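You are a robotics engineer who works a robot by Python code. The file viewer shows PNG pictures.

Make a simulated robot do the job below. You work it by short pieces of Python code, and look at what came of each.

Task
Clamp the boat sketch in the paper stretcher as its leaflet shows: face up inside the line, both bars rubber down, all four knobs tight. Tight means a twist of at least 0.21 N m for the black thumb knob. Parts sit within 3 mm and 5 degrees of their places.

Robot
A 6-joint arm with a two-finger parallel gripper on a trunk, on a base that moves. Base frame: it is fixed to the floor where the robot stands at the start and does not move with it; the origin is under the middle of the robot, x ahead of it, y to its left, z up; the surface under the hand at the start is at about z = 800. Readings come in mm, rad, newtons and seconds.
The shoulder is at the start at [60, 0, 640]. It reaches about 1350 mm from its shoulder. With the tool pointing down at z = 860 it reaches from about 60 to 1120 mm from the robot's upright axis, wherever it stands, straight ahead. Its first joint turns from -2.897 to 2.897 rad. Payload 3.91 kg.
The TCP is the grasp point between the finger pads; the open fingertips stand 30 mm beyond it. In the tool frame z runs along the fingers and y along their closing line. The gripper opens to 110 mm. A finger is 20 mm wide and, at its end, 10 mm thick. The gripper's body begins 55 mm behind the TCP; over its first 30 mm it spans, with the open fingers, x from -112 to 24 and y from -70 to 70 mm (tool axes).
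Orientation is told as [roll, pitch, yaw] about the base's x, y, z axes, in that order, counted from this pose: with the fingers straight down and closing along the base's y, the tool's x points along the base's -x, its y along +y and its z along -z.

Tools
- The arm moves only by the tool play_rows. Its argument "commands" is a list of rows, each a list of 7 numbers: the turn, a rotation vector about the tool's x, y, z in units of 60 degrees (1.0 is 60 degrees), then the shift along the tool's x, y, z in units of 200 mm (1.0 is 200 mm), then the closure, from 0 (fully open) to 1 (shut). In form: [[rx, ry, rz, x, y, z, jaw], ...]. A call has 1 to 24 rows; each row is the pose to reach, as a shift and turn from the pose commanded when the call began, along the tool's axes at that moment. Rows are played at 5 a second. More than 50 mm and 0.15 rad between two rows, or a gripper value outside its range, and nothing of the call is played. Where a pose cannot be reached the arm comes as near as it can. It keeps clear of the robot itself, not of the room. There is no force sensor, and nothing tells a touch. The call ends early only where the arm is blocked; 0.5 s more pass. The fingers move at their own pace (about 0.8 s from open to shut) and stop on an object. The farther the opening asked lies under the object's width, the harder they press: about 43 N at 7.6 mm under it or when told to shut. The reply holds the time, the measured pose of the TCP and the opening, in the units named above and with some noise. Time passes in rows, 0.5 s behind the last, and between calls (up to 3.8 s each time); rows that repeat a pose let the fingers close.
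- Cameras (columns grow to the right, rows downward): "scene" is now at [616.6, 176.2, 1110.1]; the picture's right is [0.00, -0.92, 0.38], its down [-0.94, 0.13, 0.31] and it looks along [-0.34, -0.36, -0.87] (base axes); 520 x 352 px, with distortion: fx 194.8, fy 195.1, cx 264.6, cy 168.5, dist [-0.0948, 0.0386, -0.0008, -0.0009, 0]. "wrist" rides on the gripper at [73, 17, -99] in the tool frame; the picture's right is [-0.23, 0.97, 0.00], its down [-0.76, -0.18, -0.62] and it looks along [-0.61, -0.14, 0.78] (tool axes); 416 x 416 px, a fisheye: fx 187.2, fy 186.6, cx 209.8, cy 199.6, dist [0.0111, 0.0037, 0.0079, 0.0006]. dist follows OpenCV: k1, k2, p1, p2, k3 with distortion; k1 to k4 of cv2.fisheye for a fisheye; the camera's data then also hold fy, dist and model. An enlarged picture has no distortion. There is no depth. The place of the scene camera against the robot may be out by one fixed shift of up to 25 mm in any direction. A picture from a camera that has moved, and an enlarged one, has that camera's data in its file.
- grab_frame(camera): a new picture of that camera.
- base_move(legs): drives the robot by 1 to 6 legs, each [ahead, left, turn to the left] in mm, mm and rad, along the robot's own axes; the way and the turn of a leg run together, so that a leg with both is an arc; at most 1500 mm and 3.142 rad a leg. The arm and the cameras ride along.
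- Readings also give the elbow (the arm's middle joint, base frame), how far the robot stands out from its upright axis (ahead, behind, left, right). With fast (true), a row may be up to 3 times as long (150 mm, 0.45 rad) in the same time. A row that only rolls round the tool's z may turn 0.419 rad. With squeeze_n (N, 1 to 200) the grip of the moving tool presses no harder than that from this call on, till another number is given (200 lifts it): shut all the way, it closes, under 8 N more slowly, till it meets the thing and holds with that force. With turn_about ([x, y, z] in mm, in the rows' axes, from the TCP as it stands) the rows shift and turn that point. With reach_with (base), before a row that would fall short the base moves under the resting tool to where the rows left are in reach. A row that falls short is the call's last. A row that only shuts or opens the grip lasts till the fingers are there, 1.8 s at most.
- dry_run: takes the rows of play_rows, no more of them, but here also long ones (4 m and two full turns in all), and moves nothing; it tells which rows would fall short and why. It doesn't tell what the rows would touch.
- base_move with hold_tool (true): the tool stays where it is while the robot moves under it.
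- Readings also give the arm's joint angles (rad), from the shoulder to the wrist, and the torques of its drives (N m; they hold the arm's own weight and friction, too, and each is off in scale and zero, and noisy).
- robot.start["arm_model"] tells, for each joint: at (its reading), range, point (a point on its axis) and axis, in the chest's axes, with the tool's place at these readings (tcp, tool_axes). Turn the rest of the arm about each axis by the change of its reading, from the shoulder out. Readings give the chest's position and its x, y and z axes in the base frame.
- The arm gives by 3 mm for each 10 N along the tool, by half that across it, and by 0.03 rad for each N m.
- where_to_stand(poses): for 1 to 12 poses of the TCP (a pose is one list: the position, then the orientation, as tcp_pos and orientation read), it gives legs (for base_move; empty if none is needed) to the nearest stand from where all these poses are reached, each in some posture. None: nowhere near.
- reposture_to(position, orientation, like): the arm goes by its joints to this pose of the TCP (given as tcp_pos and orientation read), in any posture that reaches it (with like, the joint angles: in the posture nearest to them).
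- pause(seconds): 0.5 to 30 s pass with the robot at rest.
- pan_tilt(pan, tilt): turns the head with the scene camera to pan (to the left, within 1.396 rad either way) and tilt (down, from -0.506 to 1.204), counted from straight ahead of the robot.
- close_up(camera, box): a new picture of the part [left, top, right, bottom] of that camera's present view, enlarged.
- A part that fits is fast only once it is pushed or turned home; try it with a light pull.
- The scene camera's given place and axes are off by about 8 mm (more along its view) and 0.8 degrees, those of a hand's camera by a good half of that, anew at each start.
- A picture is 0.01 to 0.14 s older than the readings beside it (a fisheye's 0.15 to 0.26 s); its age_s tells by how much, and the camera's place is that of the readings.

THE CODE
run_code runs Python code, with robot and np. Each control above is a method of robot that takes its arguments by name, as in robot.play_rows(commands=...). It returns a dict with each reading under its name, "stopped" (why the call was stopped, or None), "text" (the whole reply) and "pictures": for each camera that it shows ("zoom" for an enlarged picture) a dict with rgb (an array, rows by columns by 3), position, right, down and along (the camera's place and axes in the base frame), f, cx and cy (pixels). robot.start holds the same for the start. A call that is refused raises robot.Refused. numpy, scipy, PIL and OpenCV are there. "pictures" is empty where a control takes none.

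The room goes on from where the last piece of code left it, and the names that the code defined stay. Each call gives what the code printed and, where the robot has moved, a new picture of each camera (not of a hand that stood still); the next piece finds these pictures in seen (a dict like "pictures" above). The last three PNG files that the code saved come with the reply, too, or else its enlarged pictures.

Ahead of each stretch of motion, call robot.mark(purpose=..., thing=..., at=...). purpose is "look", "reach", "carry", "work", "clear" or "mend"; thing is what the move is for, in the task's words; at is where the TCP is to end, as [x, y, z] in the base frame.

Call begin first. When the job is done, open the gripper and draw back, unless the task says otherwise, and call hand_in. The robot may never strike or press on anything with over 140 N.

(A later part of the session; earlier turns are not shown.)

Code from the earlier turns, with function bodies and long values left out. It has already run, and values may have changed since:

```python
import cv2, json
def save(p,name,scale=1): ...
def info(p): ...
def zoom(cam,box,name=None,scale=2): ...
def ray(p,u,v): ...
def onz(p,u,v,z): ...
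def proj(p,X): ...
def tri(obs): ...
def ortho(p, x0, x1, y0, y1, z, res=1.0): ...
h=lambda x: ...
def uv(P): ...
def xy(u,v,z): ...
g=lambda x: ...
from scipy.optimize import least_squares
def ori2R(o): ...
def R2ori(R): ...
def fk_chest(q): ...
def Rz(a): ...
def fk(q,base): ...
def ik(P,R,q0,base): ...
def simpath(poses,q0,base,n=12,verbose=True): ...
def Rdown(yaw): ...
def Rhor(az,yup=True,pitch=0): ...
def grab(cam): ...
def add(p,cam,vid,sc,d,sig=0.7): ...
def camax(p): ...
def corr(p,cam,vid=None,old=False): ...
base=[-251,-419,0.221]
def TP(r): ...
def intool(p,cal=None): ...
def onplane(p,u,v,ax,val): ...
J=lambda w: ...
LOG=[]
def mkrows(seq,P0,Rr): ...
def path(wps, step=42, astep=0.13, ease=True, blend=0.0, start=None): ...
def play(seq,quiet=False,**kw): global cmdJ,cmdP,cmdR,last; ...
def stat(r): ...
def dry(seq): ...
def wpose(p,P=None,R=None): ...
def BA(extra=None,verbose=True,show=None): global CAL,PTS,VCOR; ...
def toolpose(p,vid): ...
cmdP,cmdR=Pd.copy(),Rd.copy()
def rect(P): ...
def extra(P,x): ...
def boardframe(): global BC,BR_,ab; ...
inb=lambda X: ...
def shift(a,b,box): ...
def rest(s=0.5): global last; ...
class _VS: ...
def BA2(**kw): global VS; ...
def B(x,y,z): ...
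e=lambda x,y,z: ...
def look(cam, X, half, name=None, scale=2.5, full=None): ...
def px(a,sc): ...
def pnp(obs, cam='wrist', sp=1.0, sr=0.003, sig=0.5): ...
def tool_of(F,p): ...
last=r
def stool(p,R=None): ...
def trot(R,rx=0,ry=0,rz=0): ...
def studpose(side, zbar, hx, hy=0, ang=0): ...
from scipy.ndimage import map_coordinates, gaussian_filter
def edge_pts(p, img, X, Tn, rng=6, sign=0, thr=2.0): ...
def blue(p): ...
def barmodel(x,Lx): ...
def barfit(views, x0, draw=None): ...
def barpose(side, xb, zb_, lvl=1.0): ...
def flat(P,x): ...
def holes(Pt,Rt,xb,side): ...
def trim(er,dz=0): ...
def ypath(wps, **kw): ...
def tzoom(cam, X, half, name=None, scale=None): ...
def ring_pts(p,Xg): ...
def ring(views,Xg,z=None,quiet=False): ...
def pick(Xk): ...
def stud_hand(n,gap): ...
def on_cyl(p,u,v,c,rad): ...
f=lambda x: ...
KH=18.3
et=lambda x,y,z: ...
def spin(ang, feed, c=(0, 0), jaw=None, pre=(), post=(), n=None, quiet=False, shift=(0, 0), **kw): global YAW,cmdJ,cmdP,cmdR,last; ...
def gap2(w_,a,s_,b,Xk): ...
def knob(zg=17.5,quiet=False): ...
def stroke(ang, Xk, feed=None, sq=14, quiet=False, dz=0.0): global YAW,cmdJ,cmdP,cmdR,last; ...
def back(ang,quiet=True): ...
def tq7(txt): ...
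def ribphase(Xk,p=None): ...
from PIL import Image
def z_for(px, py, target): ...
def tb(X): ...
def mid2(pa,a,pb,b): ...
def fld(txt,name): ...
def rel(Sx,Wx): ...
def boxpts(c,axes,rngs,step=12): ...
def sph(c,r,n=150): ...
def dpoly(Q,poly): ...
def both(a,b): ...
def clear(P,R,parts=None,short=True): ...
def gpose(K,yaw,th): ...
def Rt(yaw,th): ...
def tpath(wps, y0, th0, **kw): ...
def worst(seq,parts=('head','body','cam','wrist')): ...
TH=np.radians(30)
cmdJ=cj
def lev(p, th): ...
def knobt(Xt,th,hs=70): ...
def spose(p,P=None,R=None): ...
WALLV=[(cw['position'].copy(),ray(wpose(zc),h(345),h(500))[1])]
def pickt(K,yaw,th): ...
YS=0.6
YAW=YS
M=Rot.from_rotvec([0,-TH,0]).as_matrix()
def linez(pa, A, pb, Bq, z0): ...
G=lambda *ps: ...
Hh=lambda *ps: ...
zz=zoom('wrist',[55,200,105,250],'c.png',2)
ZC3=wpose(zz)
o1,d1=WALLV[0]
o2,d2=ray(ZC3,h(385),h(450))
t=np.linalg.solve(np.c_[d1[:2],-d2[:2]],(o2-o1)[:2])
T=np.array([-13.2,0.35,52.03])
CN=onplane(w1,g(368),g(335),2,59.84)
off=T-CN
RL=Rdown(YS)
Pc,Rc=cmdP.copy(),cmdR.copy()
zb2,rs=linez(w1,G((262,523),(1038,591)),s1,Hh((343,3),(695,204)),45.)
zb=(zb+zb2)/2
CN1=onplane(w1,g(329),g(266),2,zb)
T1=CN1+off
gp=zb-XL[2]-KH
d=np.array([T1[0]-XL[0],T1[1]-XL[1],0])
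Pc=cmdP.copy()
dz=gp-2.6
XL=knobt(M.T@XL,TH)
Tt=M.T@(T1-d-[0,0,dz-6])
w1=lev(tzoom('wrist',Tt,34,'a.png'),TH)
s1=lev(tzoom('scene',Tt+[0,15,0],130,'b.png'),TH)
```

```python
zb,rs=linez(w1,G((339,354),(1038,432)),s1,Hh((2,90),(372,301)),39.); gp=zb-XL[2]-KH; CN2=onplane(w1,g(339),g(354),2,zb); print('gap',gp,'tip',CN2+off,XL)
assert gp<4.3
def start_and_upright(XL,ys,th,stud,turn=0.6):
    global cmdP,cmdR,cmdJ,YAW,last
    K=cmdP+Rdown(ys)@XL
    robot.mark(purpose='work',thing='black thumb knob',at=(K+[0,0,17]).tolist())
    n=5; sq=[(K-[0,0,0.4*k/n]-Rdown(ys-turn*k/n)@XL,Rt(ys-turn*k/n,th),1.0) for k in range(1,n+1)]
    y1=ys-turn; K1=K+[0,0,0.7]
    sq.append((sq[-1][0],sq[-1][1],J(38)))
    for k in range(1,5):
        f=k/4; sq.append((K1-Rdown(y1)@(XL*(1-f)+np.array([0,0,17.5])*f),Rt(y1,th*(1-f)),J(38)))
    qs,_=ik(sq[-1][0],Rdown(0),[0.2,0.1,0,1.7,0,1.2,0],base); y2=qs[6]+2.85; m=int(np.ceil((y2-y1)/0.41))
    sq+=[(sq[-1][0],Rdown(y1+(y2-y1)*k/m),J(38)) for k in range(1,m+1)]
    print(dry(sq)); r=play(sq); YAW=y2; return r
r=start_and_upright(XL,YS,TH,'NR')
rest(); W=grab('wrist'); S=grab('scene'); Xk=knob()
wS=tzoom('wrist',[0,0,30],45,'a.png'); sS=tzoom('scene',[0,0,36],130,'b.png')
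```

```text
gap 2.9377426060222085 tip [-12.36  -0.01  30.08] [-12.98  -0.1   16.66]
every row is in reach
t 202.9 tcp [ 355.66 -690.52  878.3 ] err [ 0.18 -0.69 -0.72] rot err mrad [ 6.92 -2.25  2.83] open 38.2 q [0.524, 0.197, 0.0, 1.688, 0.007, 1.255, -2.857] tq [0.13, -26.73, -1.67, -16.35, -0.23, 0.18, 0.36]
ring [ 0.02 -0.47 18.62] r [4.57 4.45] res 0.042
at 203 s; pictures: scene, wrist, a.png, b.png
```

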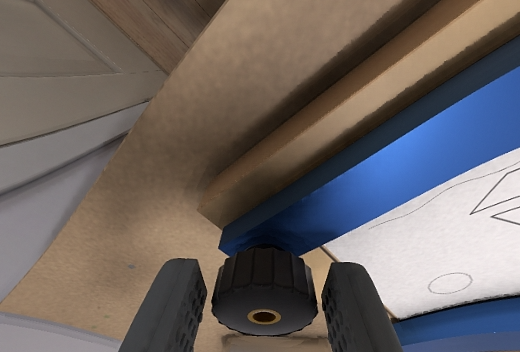

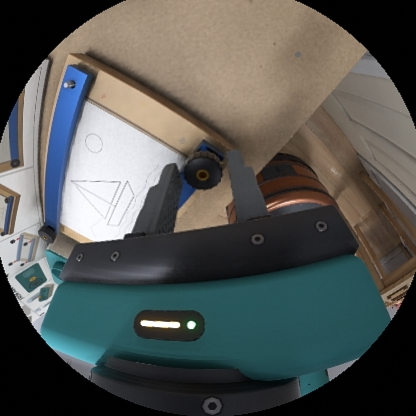

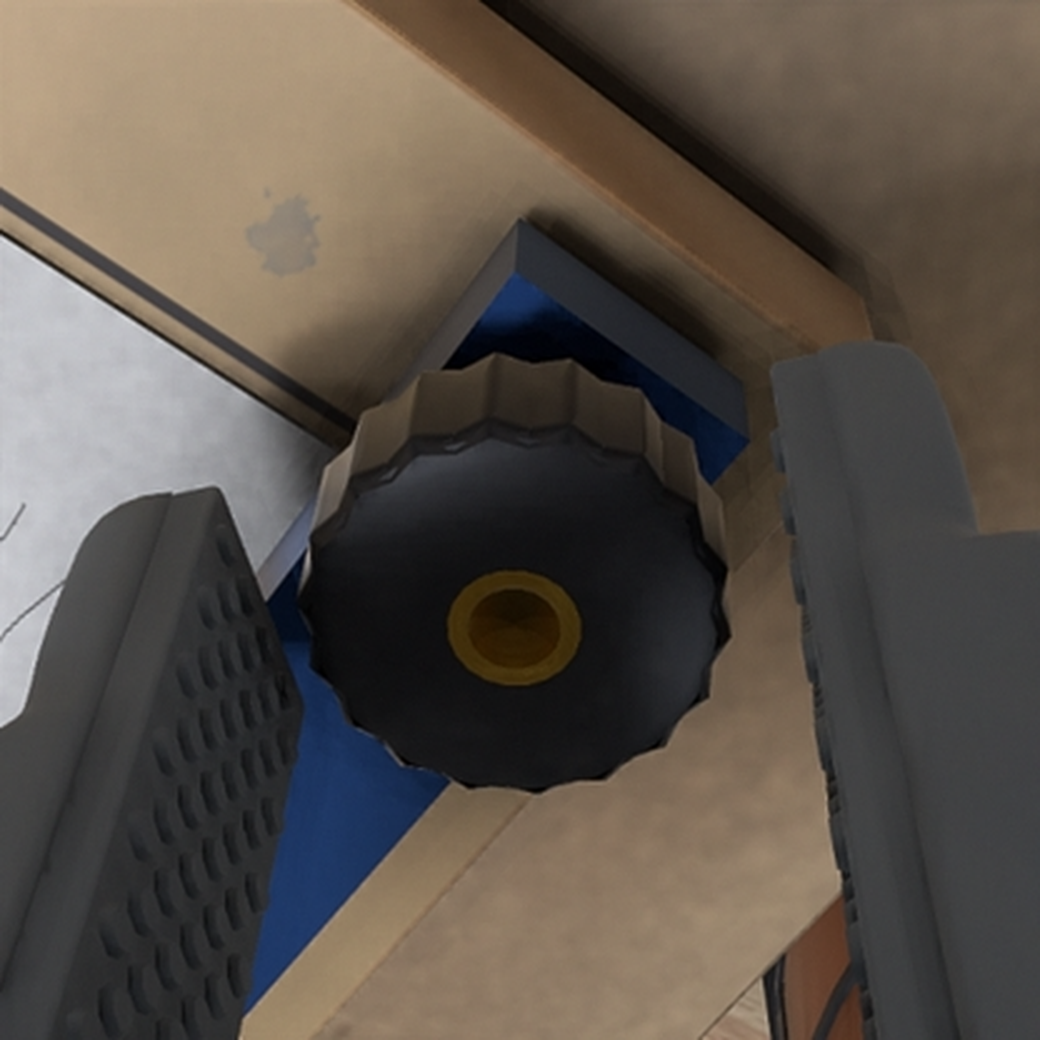

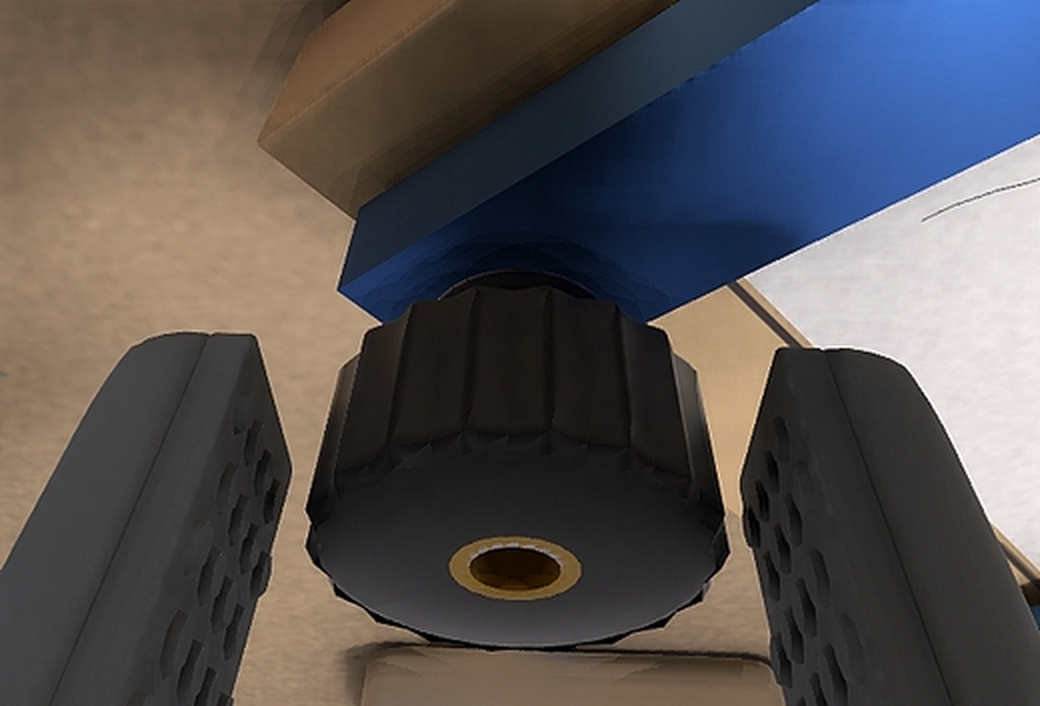

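```python
C0,er=mid2(sS,(h(338),h(291)),wS,(g(749),g(441))); print(C0,er,'gap',C0[2]-Xk[2]-KH)
r=stroke(5.72,Xk,feed=1.2,dz=Xk[2]-17.5)
r=back(5.72); rest(); Xk=knob()
W=grab('wrist'); S=grab('scene')
wS=tzoom('wrist',[0,0,30],45,'a.png'); sS=tzoom('scene',[0,0,36],130,'b.png')
```

```text
[-0.54 17.05 39.98] 0.4931378298574407 gap 3.0673874873487748
t 207.9 tcp [ 355.54 -688.97  877.2 ] err [-0.29  0.53  0.5 ] rot err mrad [ 2.03  0.94 -1.35] open 28.9 q [0.522, 0.197, 0.0, 1.691, 0.002, 1.25, 2.871] tq [-1.48, -25.51, -0.95, -16.95, -0.11, 0.41, 0.37]
ring [ 0.59  0.64 17.75] r [4.56 4.39] res 0.027
at 212 s; pictures: scene, wrist, a.png, b.png
```

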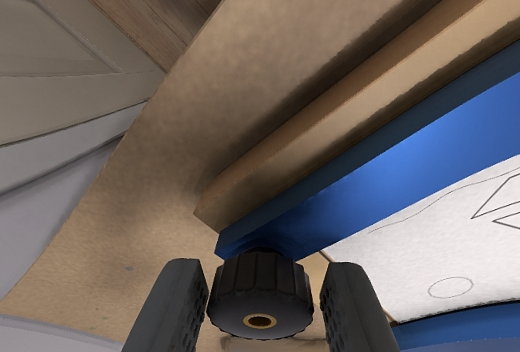

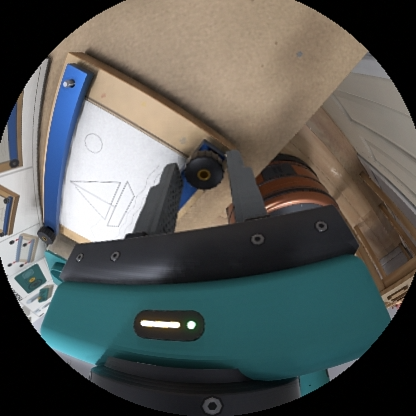

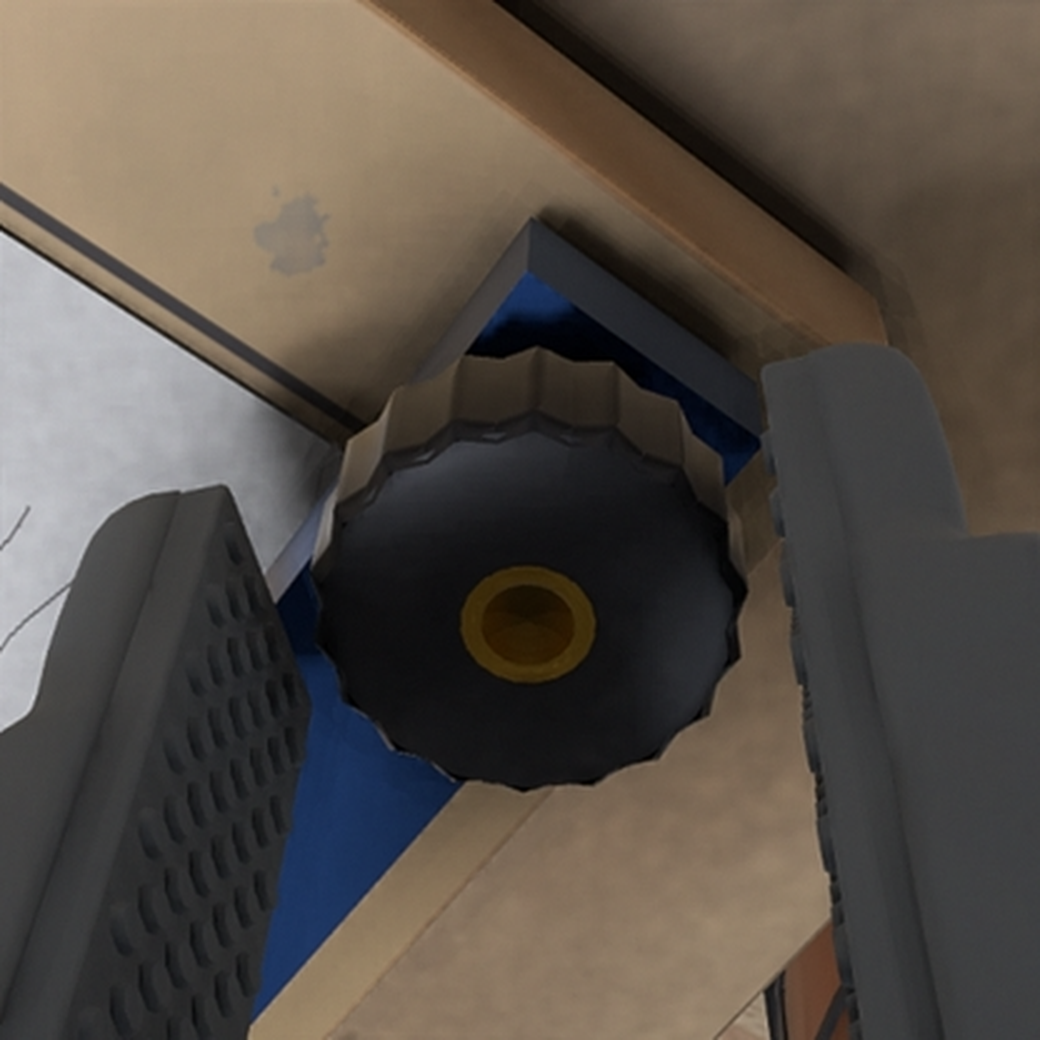

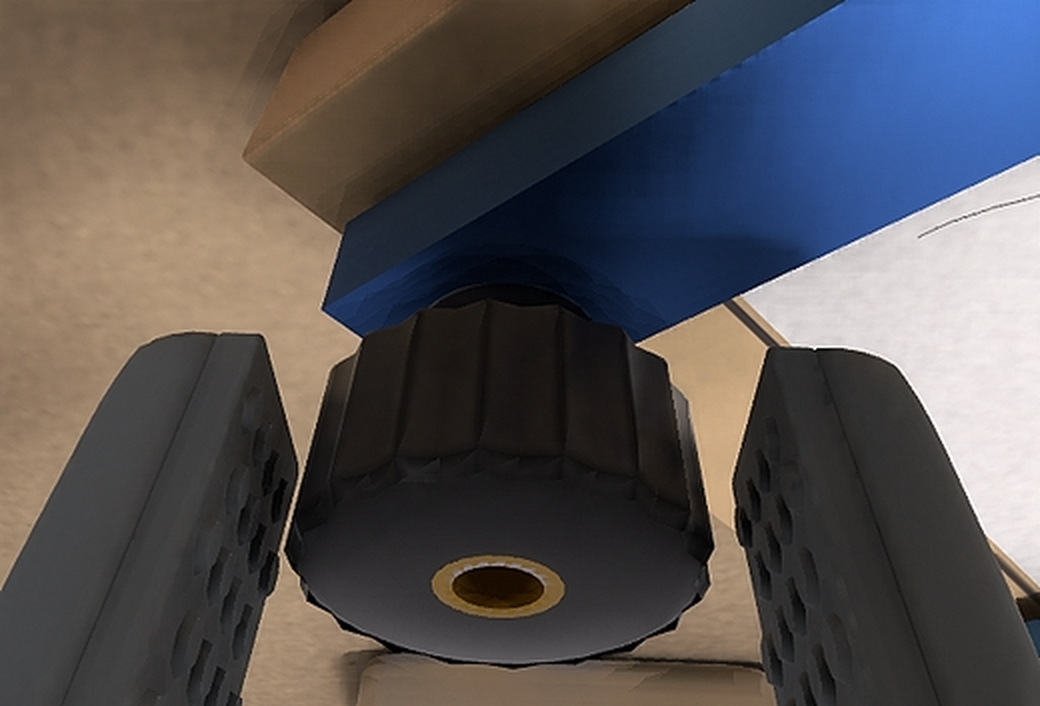

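```python
C0,er=mid2(sS,(h(321),h(309)),wS,(g(764),g(445))); gp=C0[2]-Xk[2]-KH; print(C0,er,'gap',gp)
assert 1.7<gp<2.6
r=stroke(5.72,Xk); r=back(5.72); Xk=knob()
r=stroke(5.72,Xk,dz=Xk[2]-17.5 if abs(Xk[2]-17.5)>0.6 else 0); r=back(5.72); rest(); Xk=knob()
rr=robot.grab_frame(camera='wrist'); print(rr['text'][:600])
W=grab('wrist'); S=grab('scene')
wS=tzoom('wrist',[0,0,30],45,'a.png'); sS=tzoom('scene',[0,0,36],130,'b.png')
```

```text
[-0.25 18.19 38.22] 0.609951148533702 gap 2.1712483954395587
t 216.6 tcp [ 356.19 -690.41  874.3 ] err [ 0.39 -0.03 -1.49] rot err mrad [-1.12 -3.97  2.65] open 28.9 q [0.522, 0.195, 0.0, 1.696, 0.002, 1.241, 2.868] tq [1.11, -27.33, -1.33, -18.64, -0.32, 0.15, 0.36]
ring [-0.88 -0.8  17.52] r [4.58 4.35] res 0.054
t 224.9 tcp [ 354.52 -690.11  874.4 ] err [-1.22 -0.92 -0.48] rot err mrad [-3.94  2.12  0.66] open 28.8 q [0.52, 0.197, 0.0, 1.696, -0.003, 1.244, 2.873] tq [-0.89, -27.25, -1.53, -18.09, -0.17, 0.22, 0.48]
ring [ 0.35  0.64 17.77] r [4.57 4.4 ] res 0.049
taken
at 229 s; pictures: scene, wrist, a.png, b.png
```

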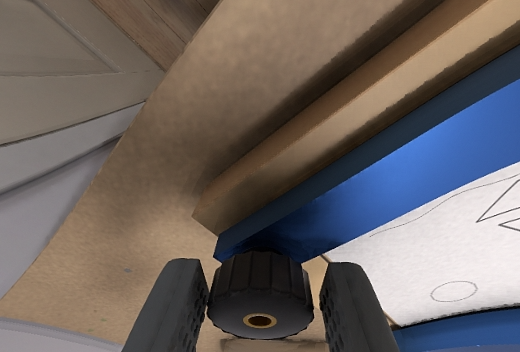

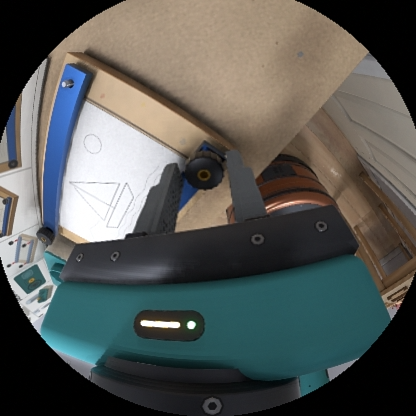

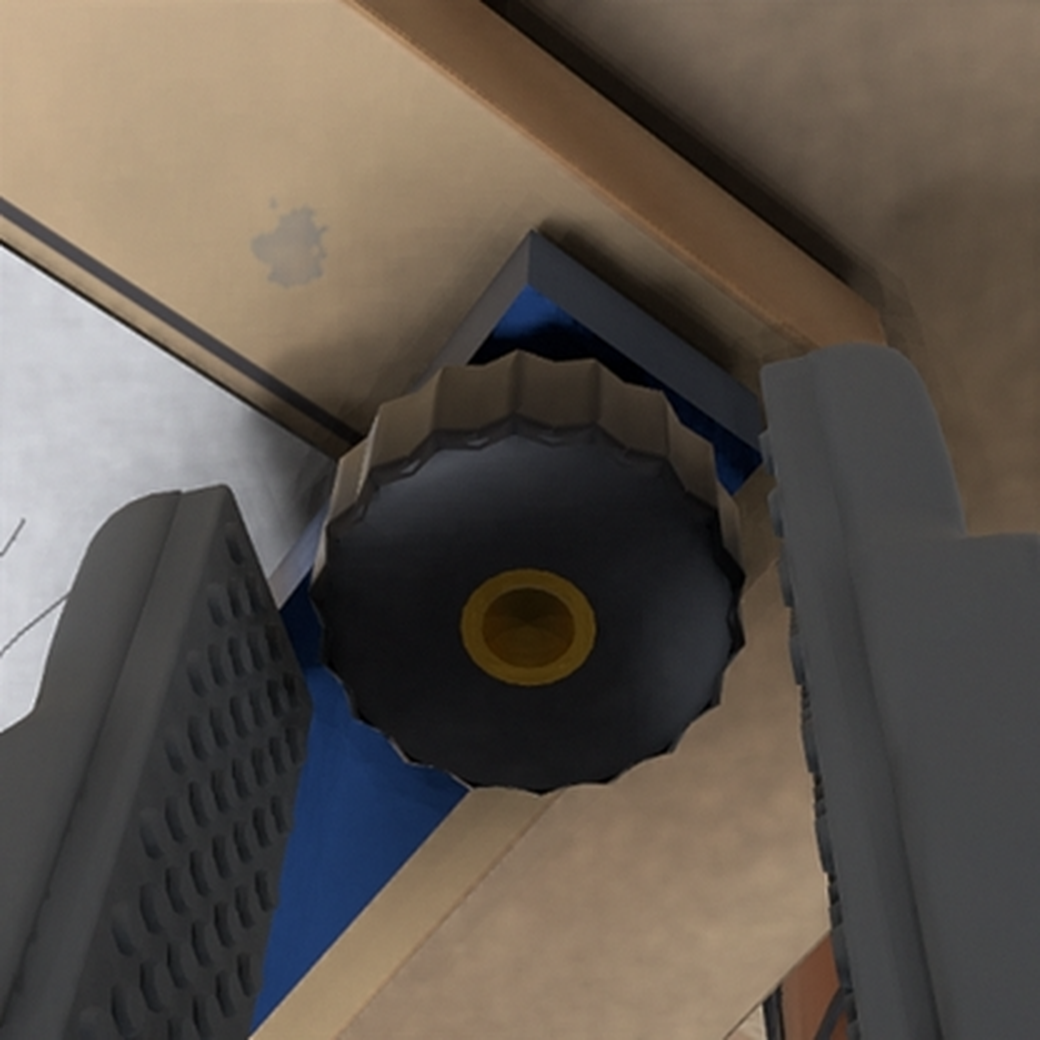

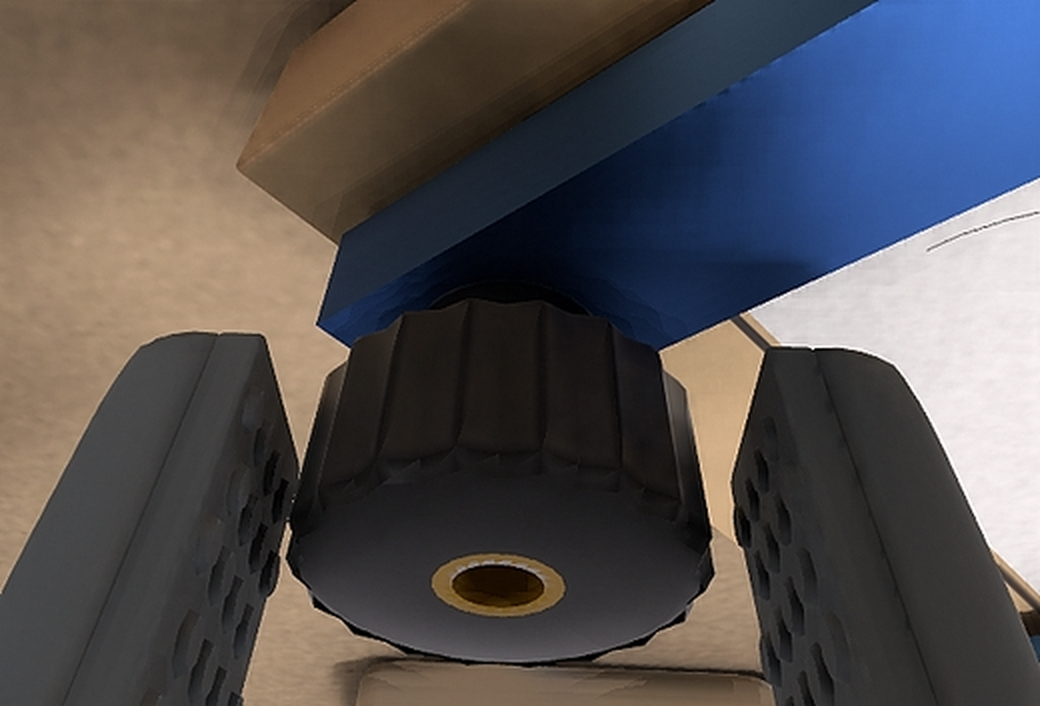

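```python
def tqs(n):
    return [last['joint torques'][-1]]+[rest()['joint torques'][-1] for _ in range(n-1)]
def phase():
    Xk=knob(quiet=True); return ribphase(Xk)[0]
def q7err(): 
    q,_=ik(cmdP,cmdR,last['joint angles'],base); return (last['joint angles'][-1]-q[-1])*1000
r=stroke(2.0,Xk,quiet=True); tot=2.0; ph0=phase(); TL=[(tot,last['joint torques'][-1],ph0)]; print(TL[-1],q7err(),last['opening'])
while last['joint angles'][-1]<2.55:
    spin(0.3,0.04,quiet=True); tot+=0.3; t=tqs(1)
    if t[0]>0.48: t=tqs(3)
    ph=phase(); sl=(ph-ph0+10)%20-10
    print('turned %.1f'%tot,'tq',t,'slip %.1f'%sl,'q7err %.0f'%q7err(),last['opening'])
    if np.mean(t)>0.56 or abs(sl)>3.5: break
W=grab('wrist'); S=grab('scene')
```

```text
(2.0, 0.3, 0.8487128669426846) -3.001638636903725 28.3
turned 2.3 tq [0.29] slip -1.1 q7err -3 28.3
turned 2.6 tq [0.45] slip 1.0 q7err 0 28.3
turned 2.9 tq [0.34] slip 1.6 q7err -3 28.3
turned 3.2 tq [0.38] slip 2.1 q7err -1 28.3
turned 3.5 tq [0.37] slip -0.2 q7err 1 28.3
turned 3.8 tq [0.37] slip -2.3 q7err -4 28.3
turned 4.1 tq [0.36] slip -3.8 q7err 0 28.3
at 237 s; pictures: scene, wrist, 532_zoom.png, 533_zoom.png, 534_zoom.png
```

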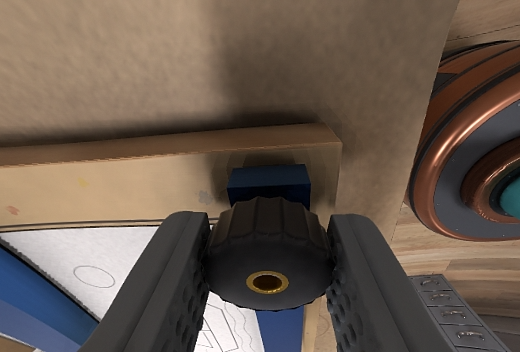

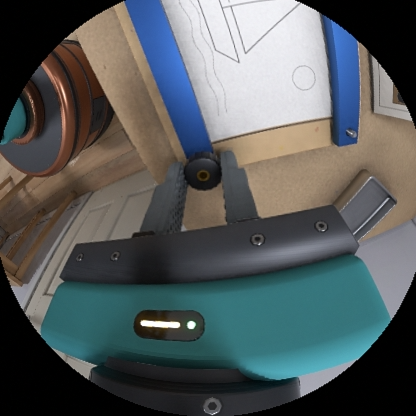

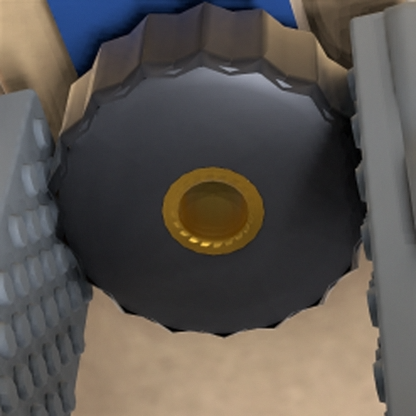

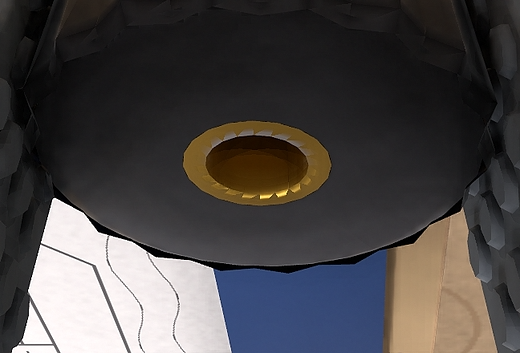

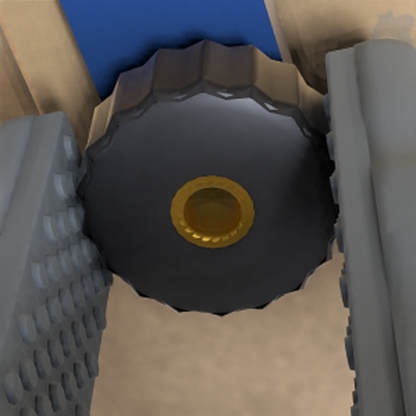

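```python
CROPS=[]
def crop(label):
    p=zoom('wrist',[181,150,227,196]); im=np.ascontiguousarray(p['rgb']).copy()
    im=(255*(im/255.)**0.6).astype(np.uint8); cv2.putText(im,label,(8,24),cv2.FONT_HERSHEY_SIMPLEX,0.7,(255,0,0),2); CROPS.append(im)
def sheet(n=6,name='sheet.png'):
    ims=CROPS[-n:]; ims=ims+[np.zeros_like(ims[0])]*(-len(ims)%3)
    Image.fromarray(np.vstack([np.hstack(ims[i:i+3]) for i in range(0,len(ims),3)])).save(name)
import cv2
crop('%.1f'%tot)
while last['joint angles'][-1]<2.55:
    spin(0.4,0.06,quiet=True); tot+=0.4; t=tqs(1)
    if t[0]>0.46: t=tqs(3)
    crop('%.1f'%tot); print('turned %.1f'%tot,'tq',t,'q7err %.0f'%q7err(),last['opening'])
    if np.mean(t)>0.56: break
sheet()
```

```text
turned 4.5 tq [0.27] q7err -1 28.3
turned 4.9 tq [0.38] q7err 1 28.3
turned 5.3 tq [0.32] q7err 2 28.3
turned 5.7 tq [0.35] q7err -2 28.3
at 241 s; pictures: scene, wrist, sheet.png
```

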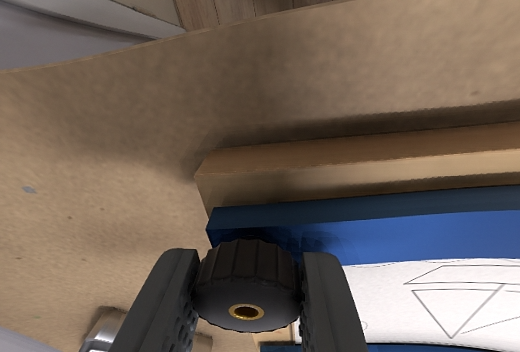

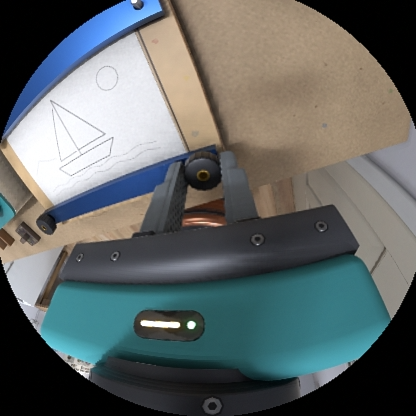

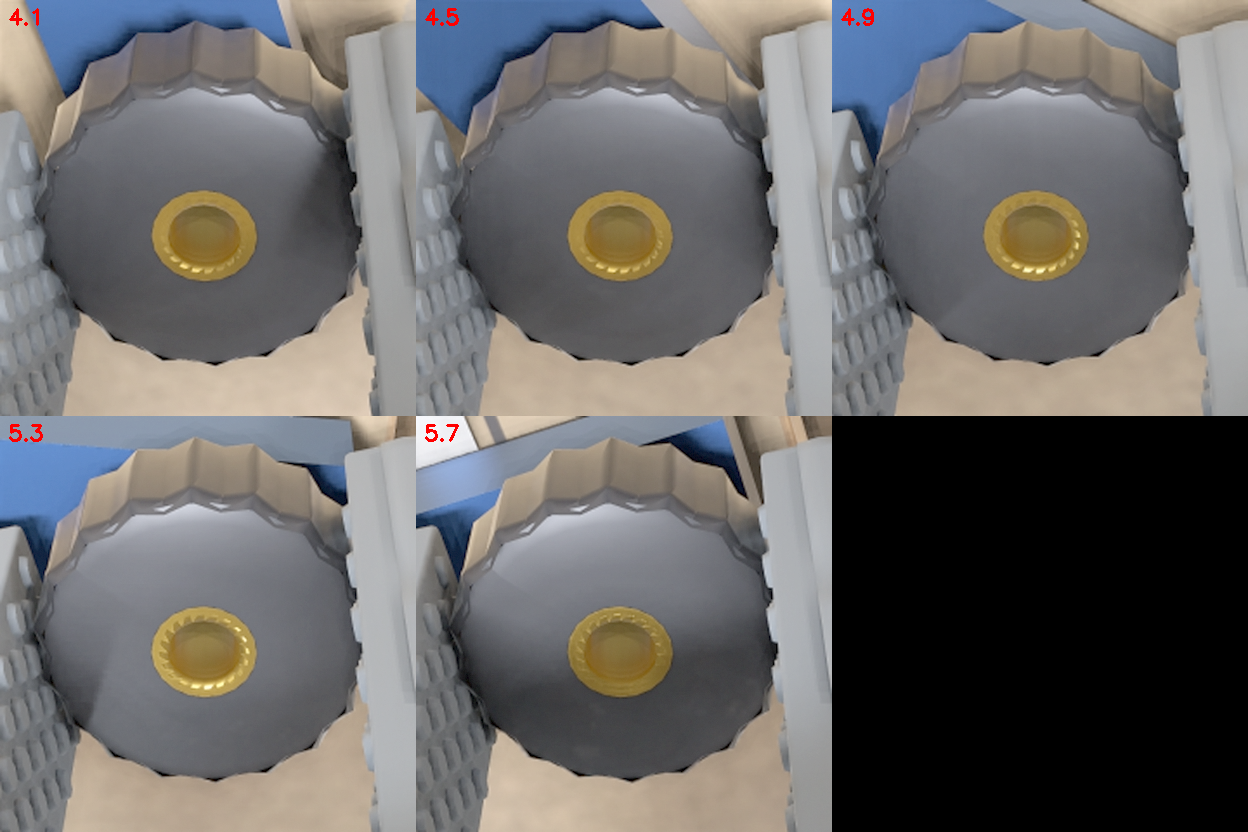

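```python
r=back(5.7); rest(); Xk=knob()
W=grab('wrist'); S=grab('scene')
wS=tzoom('wrist',[0,0,30],45,'a.png'); sS=tzoom('scene',[0,0,36],130,'b.png')
r=stroke(0.8,Xk,quiet=True); tot=0.8; crop('%.1f'%tot); print('turned %.1f'%tot,tqs(1))
while last['joint angles'][-1]<2.55:
    spin(0.4,0.06,quiet=True); tot+=0.4; t=tqs(1)
    if t[0]>0.46: t=tqs(3)
    crop('%.1f'%tot); print('turned %.1f'%tot,'tq',t,'q7err %.0f'%q7err(),last['opening'])
    if np.mean(t)>0.53 or tot>3.1: break
sheet()
```

```text
ring [ 0.24  0.55 17.53] r [4.57 4.31] res 0.034
turned 0.8 [0.47]
turned 1.2 tq [0.35] q7err -2 28.2
turned 1.6 tq [0.45] q7err 1 28.2
turned 2.0 tq [0.5, 0.5, 0.48] q7err -2 28.2
turned 2.4 tq [0.49, 0.39, 0.41] q7err -6 28.2
turned 2.8 tq [0.48, 0.52, 0.44] q7err -1 28.4
turned 3.2 tq [0.59, 0.42, 0.37] q7err -7 28.7
at 256 s; pictures: scene, wrist, a.png, b.png, sheet.png
```

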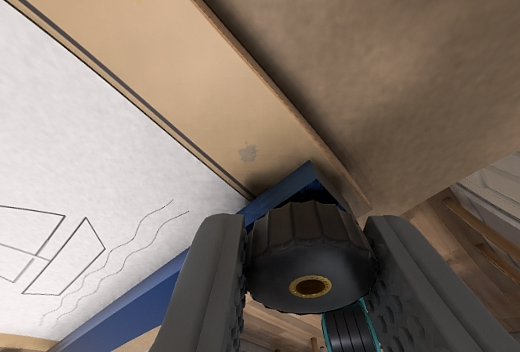

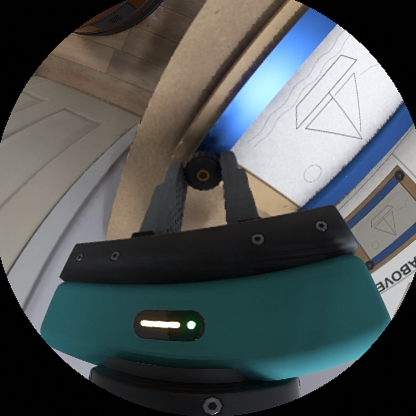

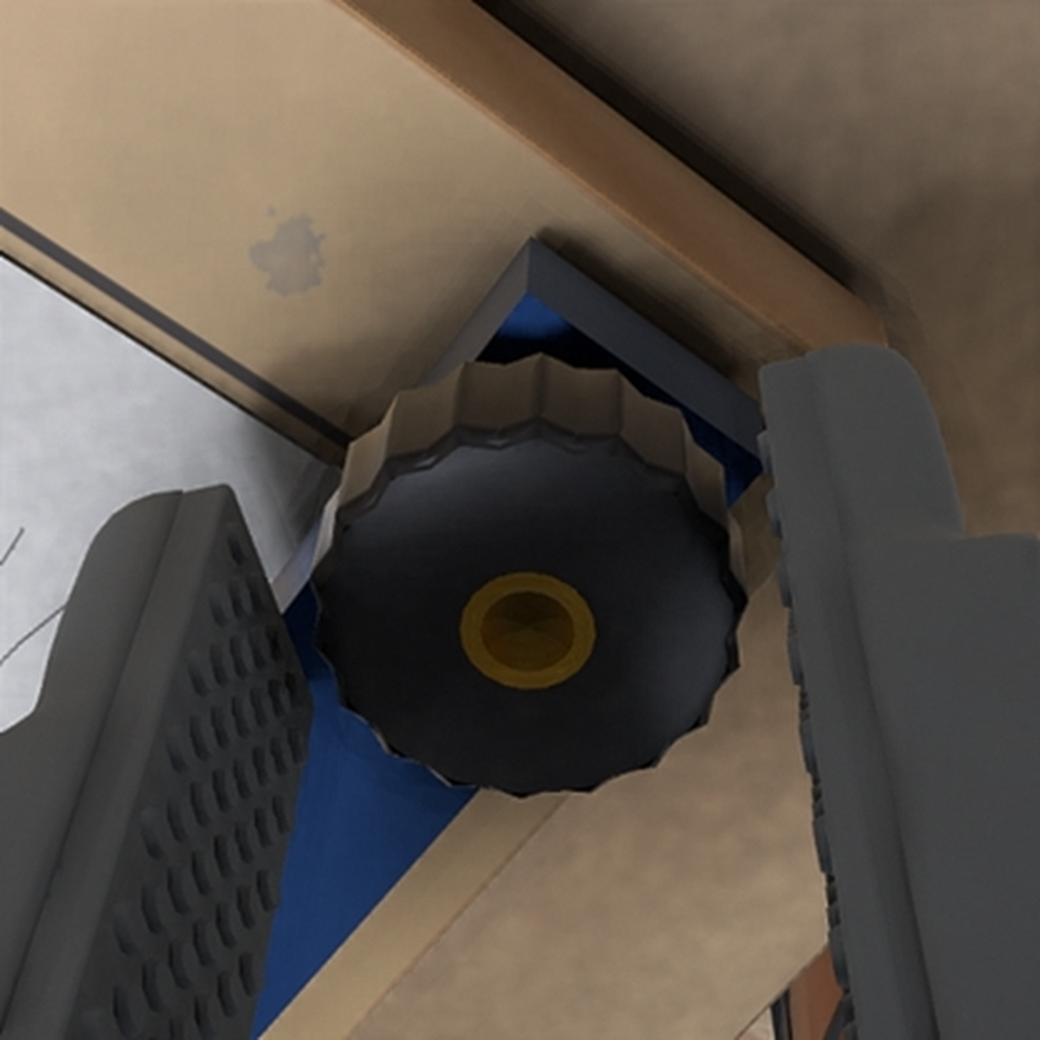

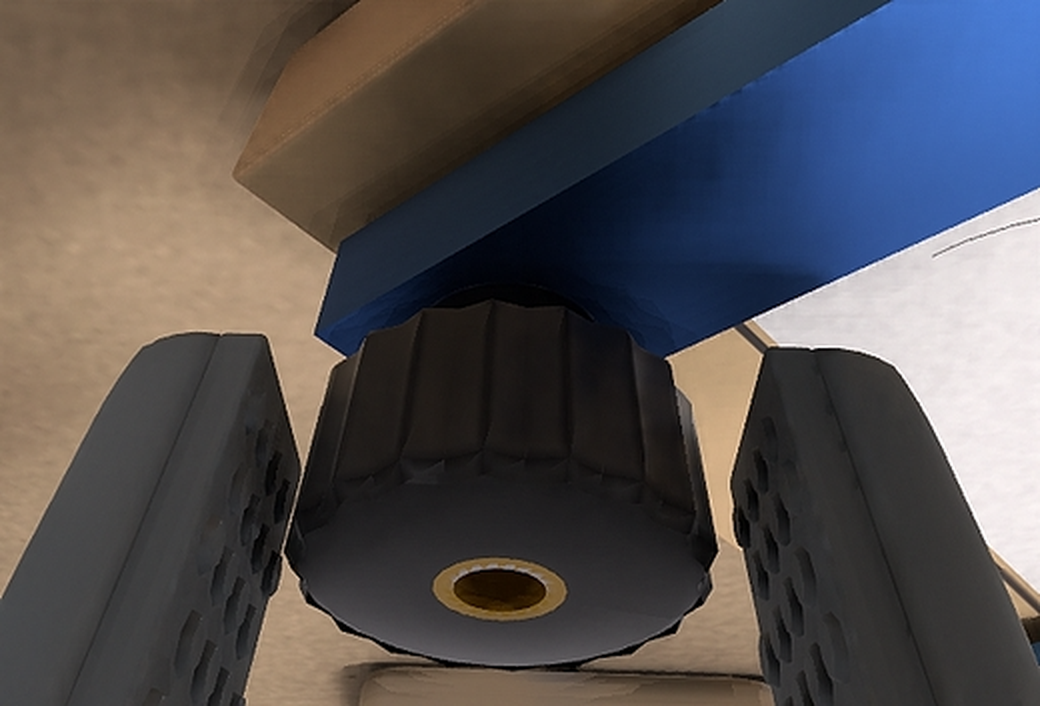

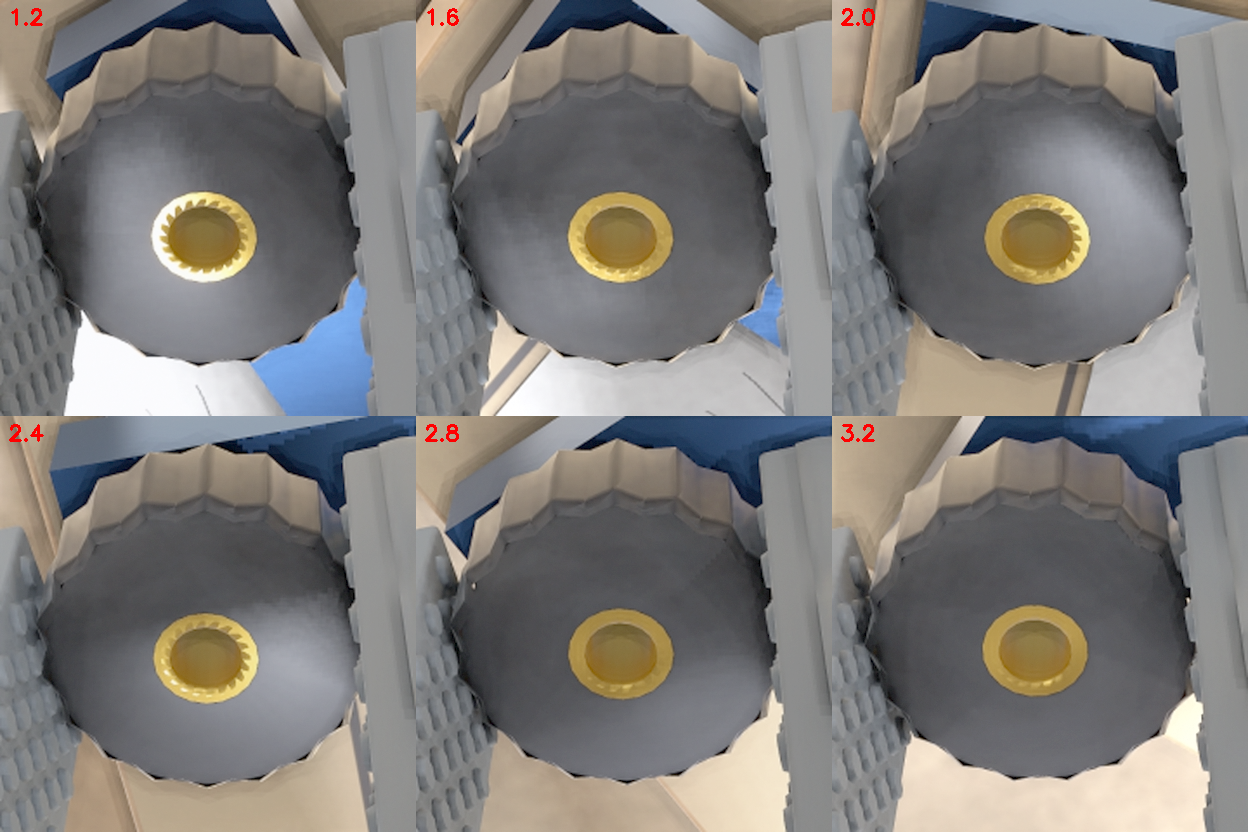

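```python
t=tqs(7); print(t,np.mean(t[1:]))
crop('rest'); sheet(3)
W=grab('wrist'); S=grab('scene')
def barang(show=False):
    # heading of the blue bars' edges on the plane of their tops, from the wrist picture (deg, base frame)
    Wp=grab('wrist'); c=wpose(Wp); n=560; sc=0.5
    gx,gy=np.meshgrid((np.arange(n)-n/2)*sc,(np.arange(n)-n/2)*sc)
    X=np.array([B(a,b,0) for a,b in [(0,0),(1,0),(0,1)]]); P=X[0]+gx[...,None]*(X[1]-X[0])+gy[...,None]*(X[2]-X[0]); P[...,2]=837.8
    q=proj(c,P.reshape(-1,3)).reshape(n,n,2).astype(np.float32)
    im=cv2.remap(Wp['rgb'],q[...,0],q[...,1],cv2.INTER_CUBIC)
    for nm in ('NL','NR','FL','FR'):
        b=inb(PTS['t'+nm]); cv2.circle(im,(int(b[0]/sc+n/2),int(b[1]/sc+n/2)),3,(255,0,0),1)
    for sx in (-1,1):
        cv2.rectangle(im,(int((sx*65.7-11)/sc+n/2),int(-125/sc+n/2)),(int((sx*65.7+11)/sc+n/2),int(125/sc+n/2)),(255,255,0),1)
    Image.fromarray(im[::-1]).resize((1000,1000),Image.LANCZOS).save('top.png')
barang()
zs=[tq7(x) for x in LOG[-60:]]; print(np.round(zs,2).tolist())
```

```text
[0.37, 0.38, 0.36, 0.47, 0.43, 0.33, 0.39] 0.3933333333333333
[0.43, 0.37, 0.39, 0.21, 0.37, 0.33, 0.29, 0.31, 0.36, 0.37, 0.25, 0.3, 0.38, 0.4, 0.33, 0.38, 0.34, 0.36, 0.37, 0.26, 0.28, 0.37, 0.33, 0.43, 0.4, 0.39, 0.31, 0.36, 0.29, 0.38, 0.35, 0.28, 0.42, 0.36, 0.37, 0.33, 0.36, 0.25, 0.48, 0.45, 0.3, 0.29, 0.45, 0.34, 0.38, 0.37, 0.37, 0.36, 0.27, 0.38, 0.32, 0.35, 0.37, 0.47, 0.35, 0.45, 0.5, 0.49, 0.48, 0.59]
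at 259 s; pictures: scene, wrist, sheet.png, top.png
```

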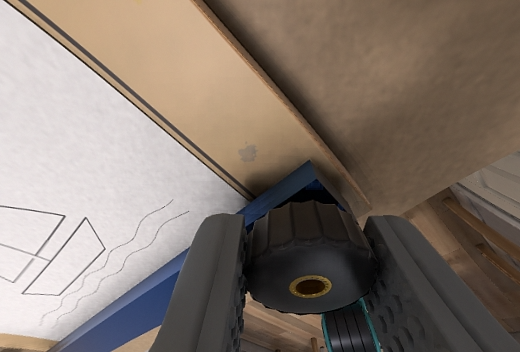

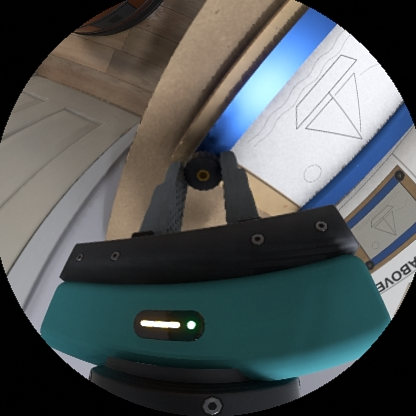

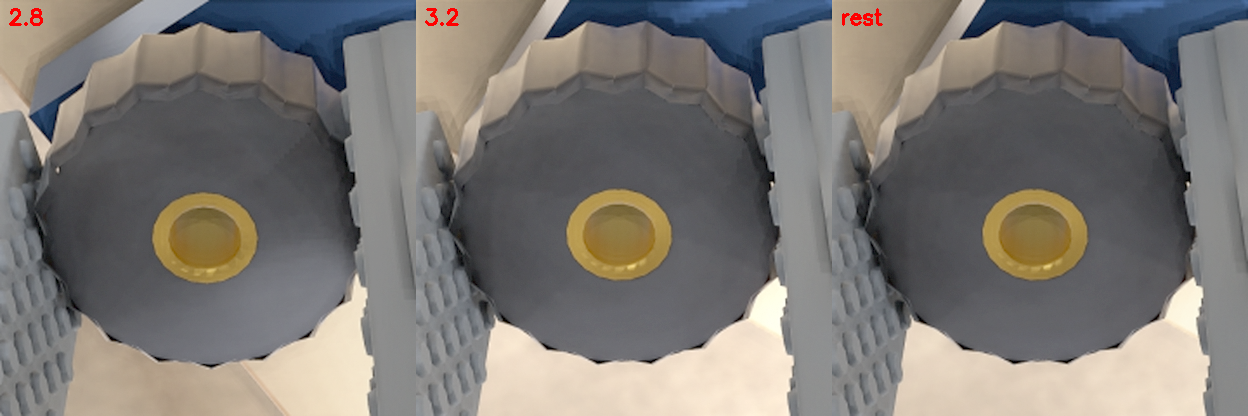

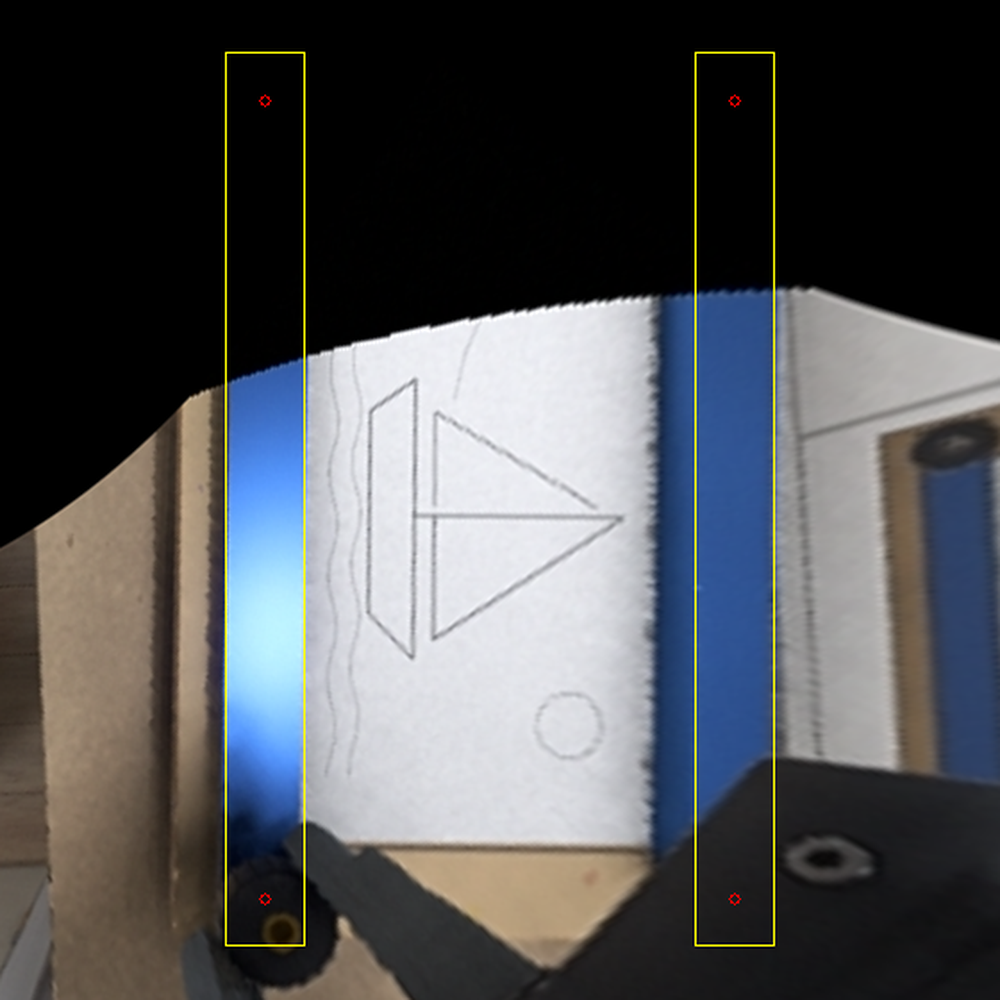

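```python
def rect(c,rgb,z,n=560,sc=0.5):
    gx,gy=np.meshgrid((np.arange(n)-n/2)*sc,(np.arange(n)-n/2)*sc)
    X=np.array([B(a,b,0) for a,b in [(0,0),(1,0),(0,1)]]); P=X[0]+gx[...,None]*(X[1]-X[0])+gy[...,None]*(X[2]-X[0]); P[...,2]=z
    D=P.reshape(-1,3)-c['position']; cs=(D@c['along'])/np.linalg.norm(D,axis=1)
    q=proj(c,P.reshape(-1,3)); q[cs<0.45]=-99; q=q.reshape(n,n,2).astype(np.float32)
    return cv2.remap(rgb,q[...,0],q[...,1],cv2.INTER_CUBIC)
def boardang():
    # heading of the bars against the board's first heading, deg (left is positive)
    sco=np.zeros(81); angs=np.linspace(-10,10,81)
    for cam,F in (('wrist',wpose),('scene',spose)):
        p=grab(cam); im=rect(F(p),p['rgb'],837.8).astype(float); bl=np.clip((im[...,2]-im[...,0])/(im.sum(2)+30)*4,0,1)*(im[...,2]>im[...,1]*1.15)
        ok=cv2.erode((im.sum(2)>12).astype(np.uint8),np.ones((9,9)))>0
        gx=cv2.Sobel(cv2.GaussianBlur(bl,(0,0),1.2),cv2.CV_64F,1,0)*ok
        yy,xx=np.nonzero(np.abs(gx)>0.15); w=gx[yy,xx]
        for i,a in enumerate(angs):
            s=xx+np.tan(np.radians(a))*(yy-280); hh=np.bincount(np.clip(np.round((s+60)*2),0,1400).astype(int),w,1401); sco[i]+=(gaussian_filter(hh,2)**2).sum()
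    return float(angs[np.argmax(gaussian_filter(sco,1))])
a0=boardang(); print('board',a0)
while last['joint angles'][-1]<2.55:
    spin(0.4,0.05,quiet=True,squeeze_n=24); tot+=0.4; t=tqs(1); qe=q7err()
    crop('%.1f'%tot); a=boardang(); print('turned %.1f'%tot,'tq',t,'q7err %.0f'%qe,last['opening'],'board',a)
    if t[0]>0.68 or abs(a-a0)>1.6 or tot>4.3: break
sheet()
```

```text
board -0.75
turned 3.6 tq [0.47] q7err -5 27.9 board -1.0
turned 4.0 tq [0.57] q7err -11 28.1 board -3.0
at 260 s; pictures: scene, wrist, sheet.png
```

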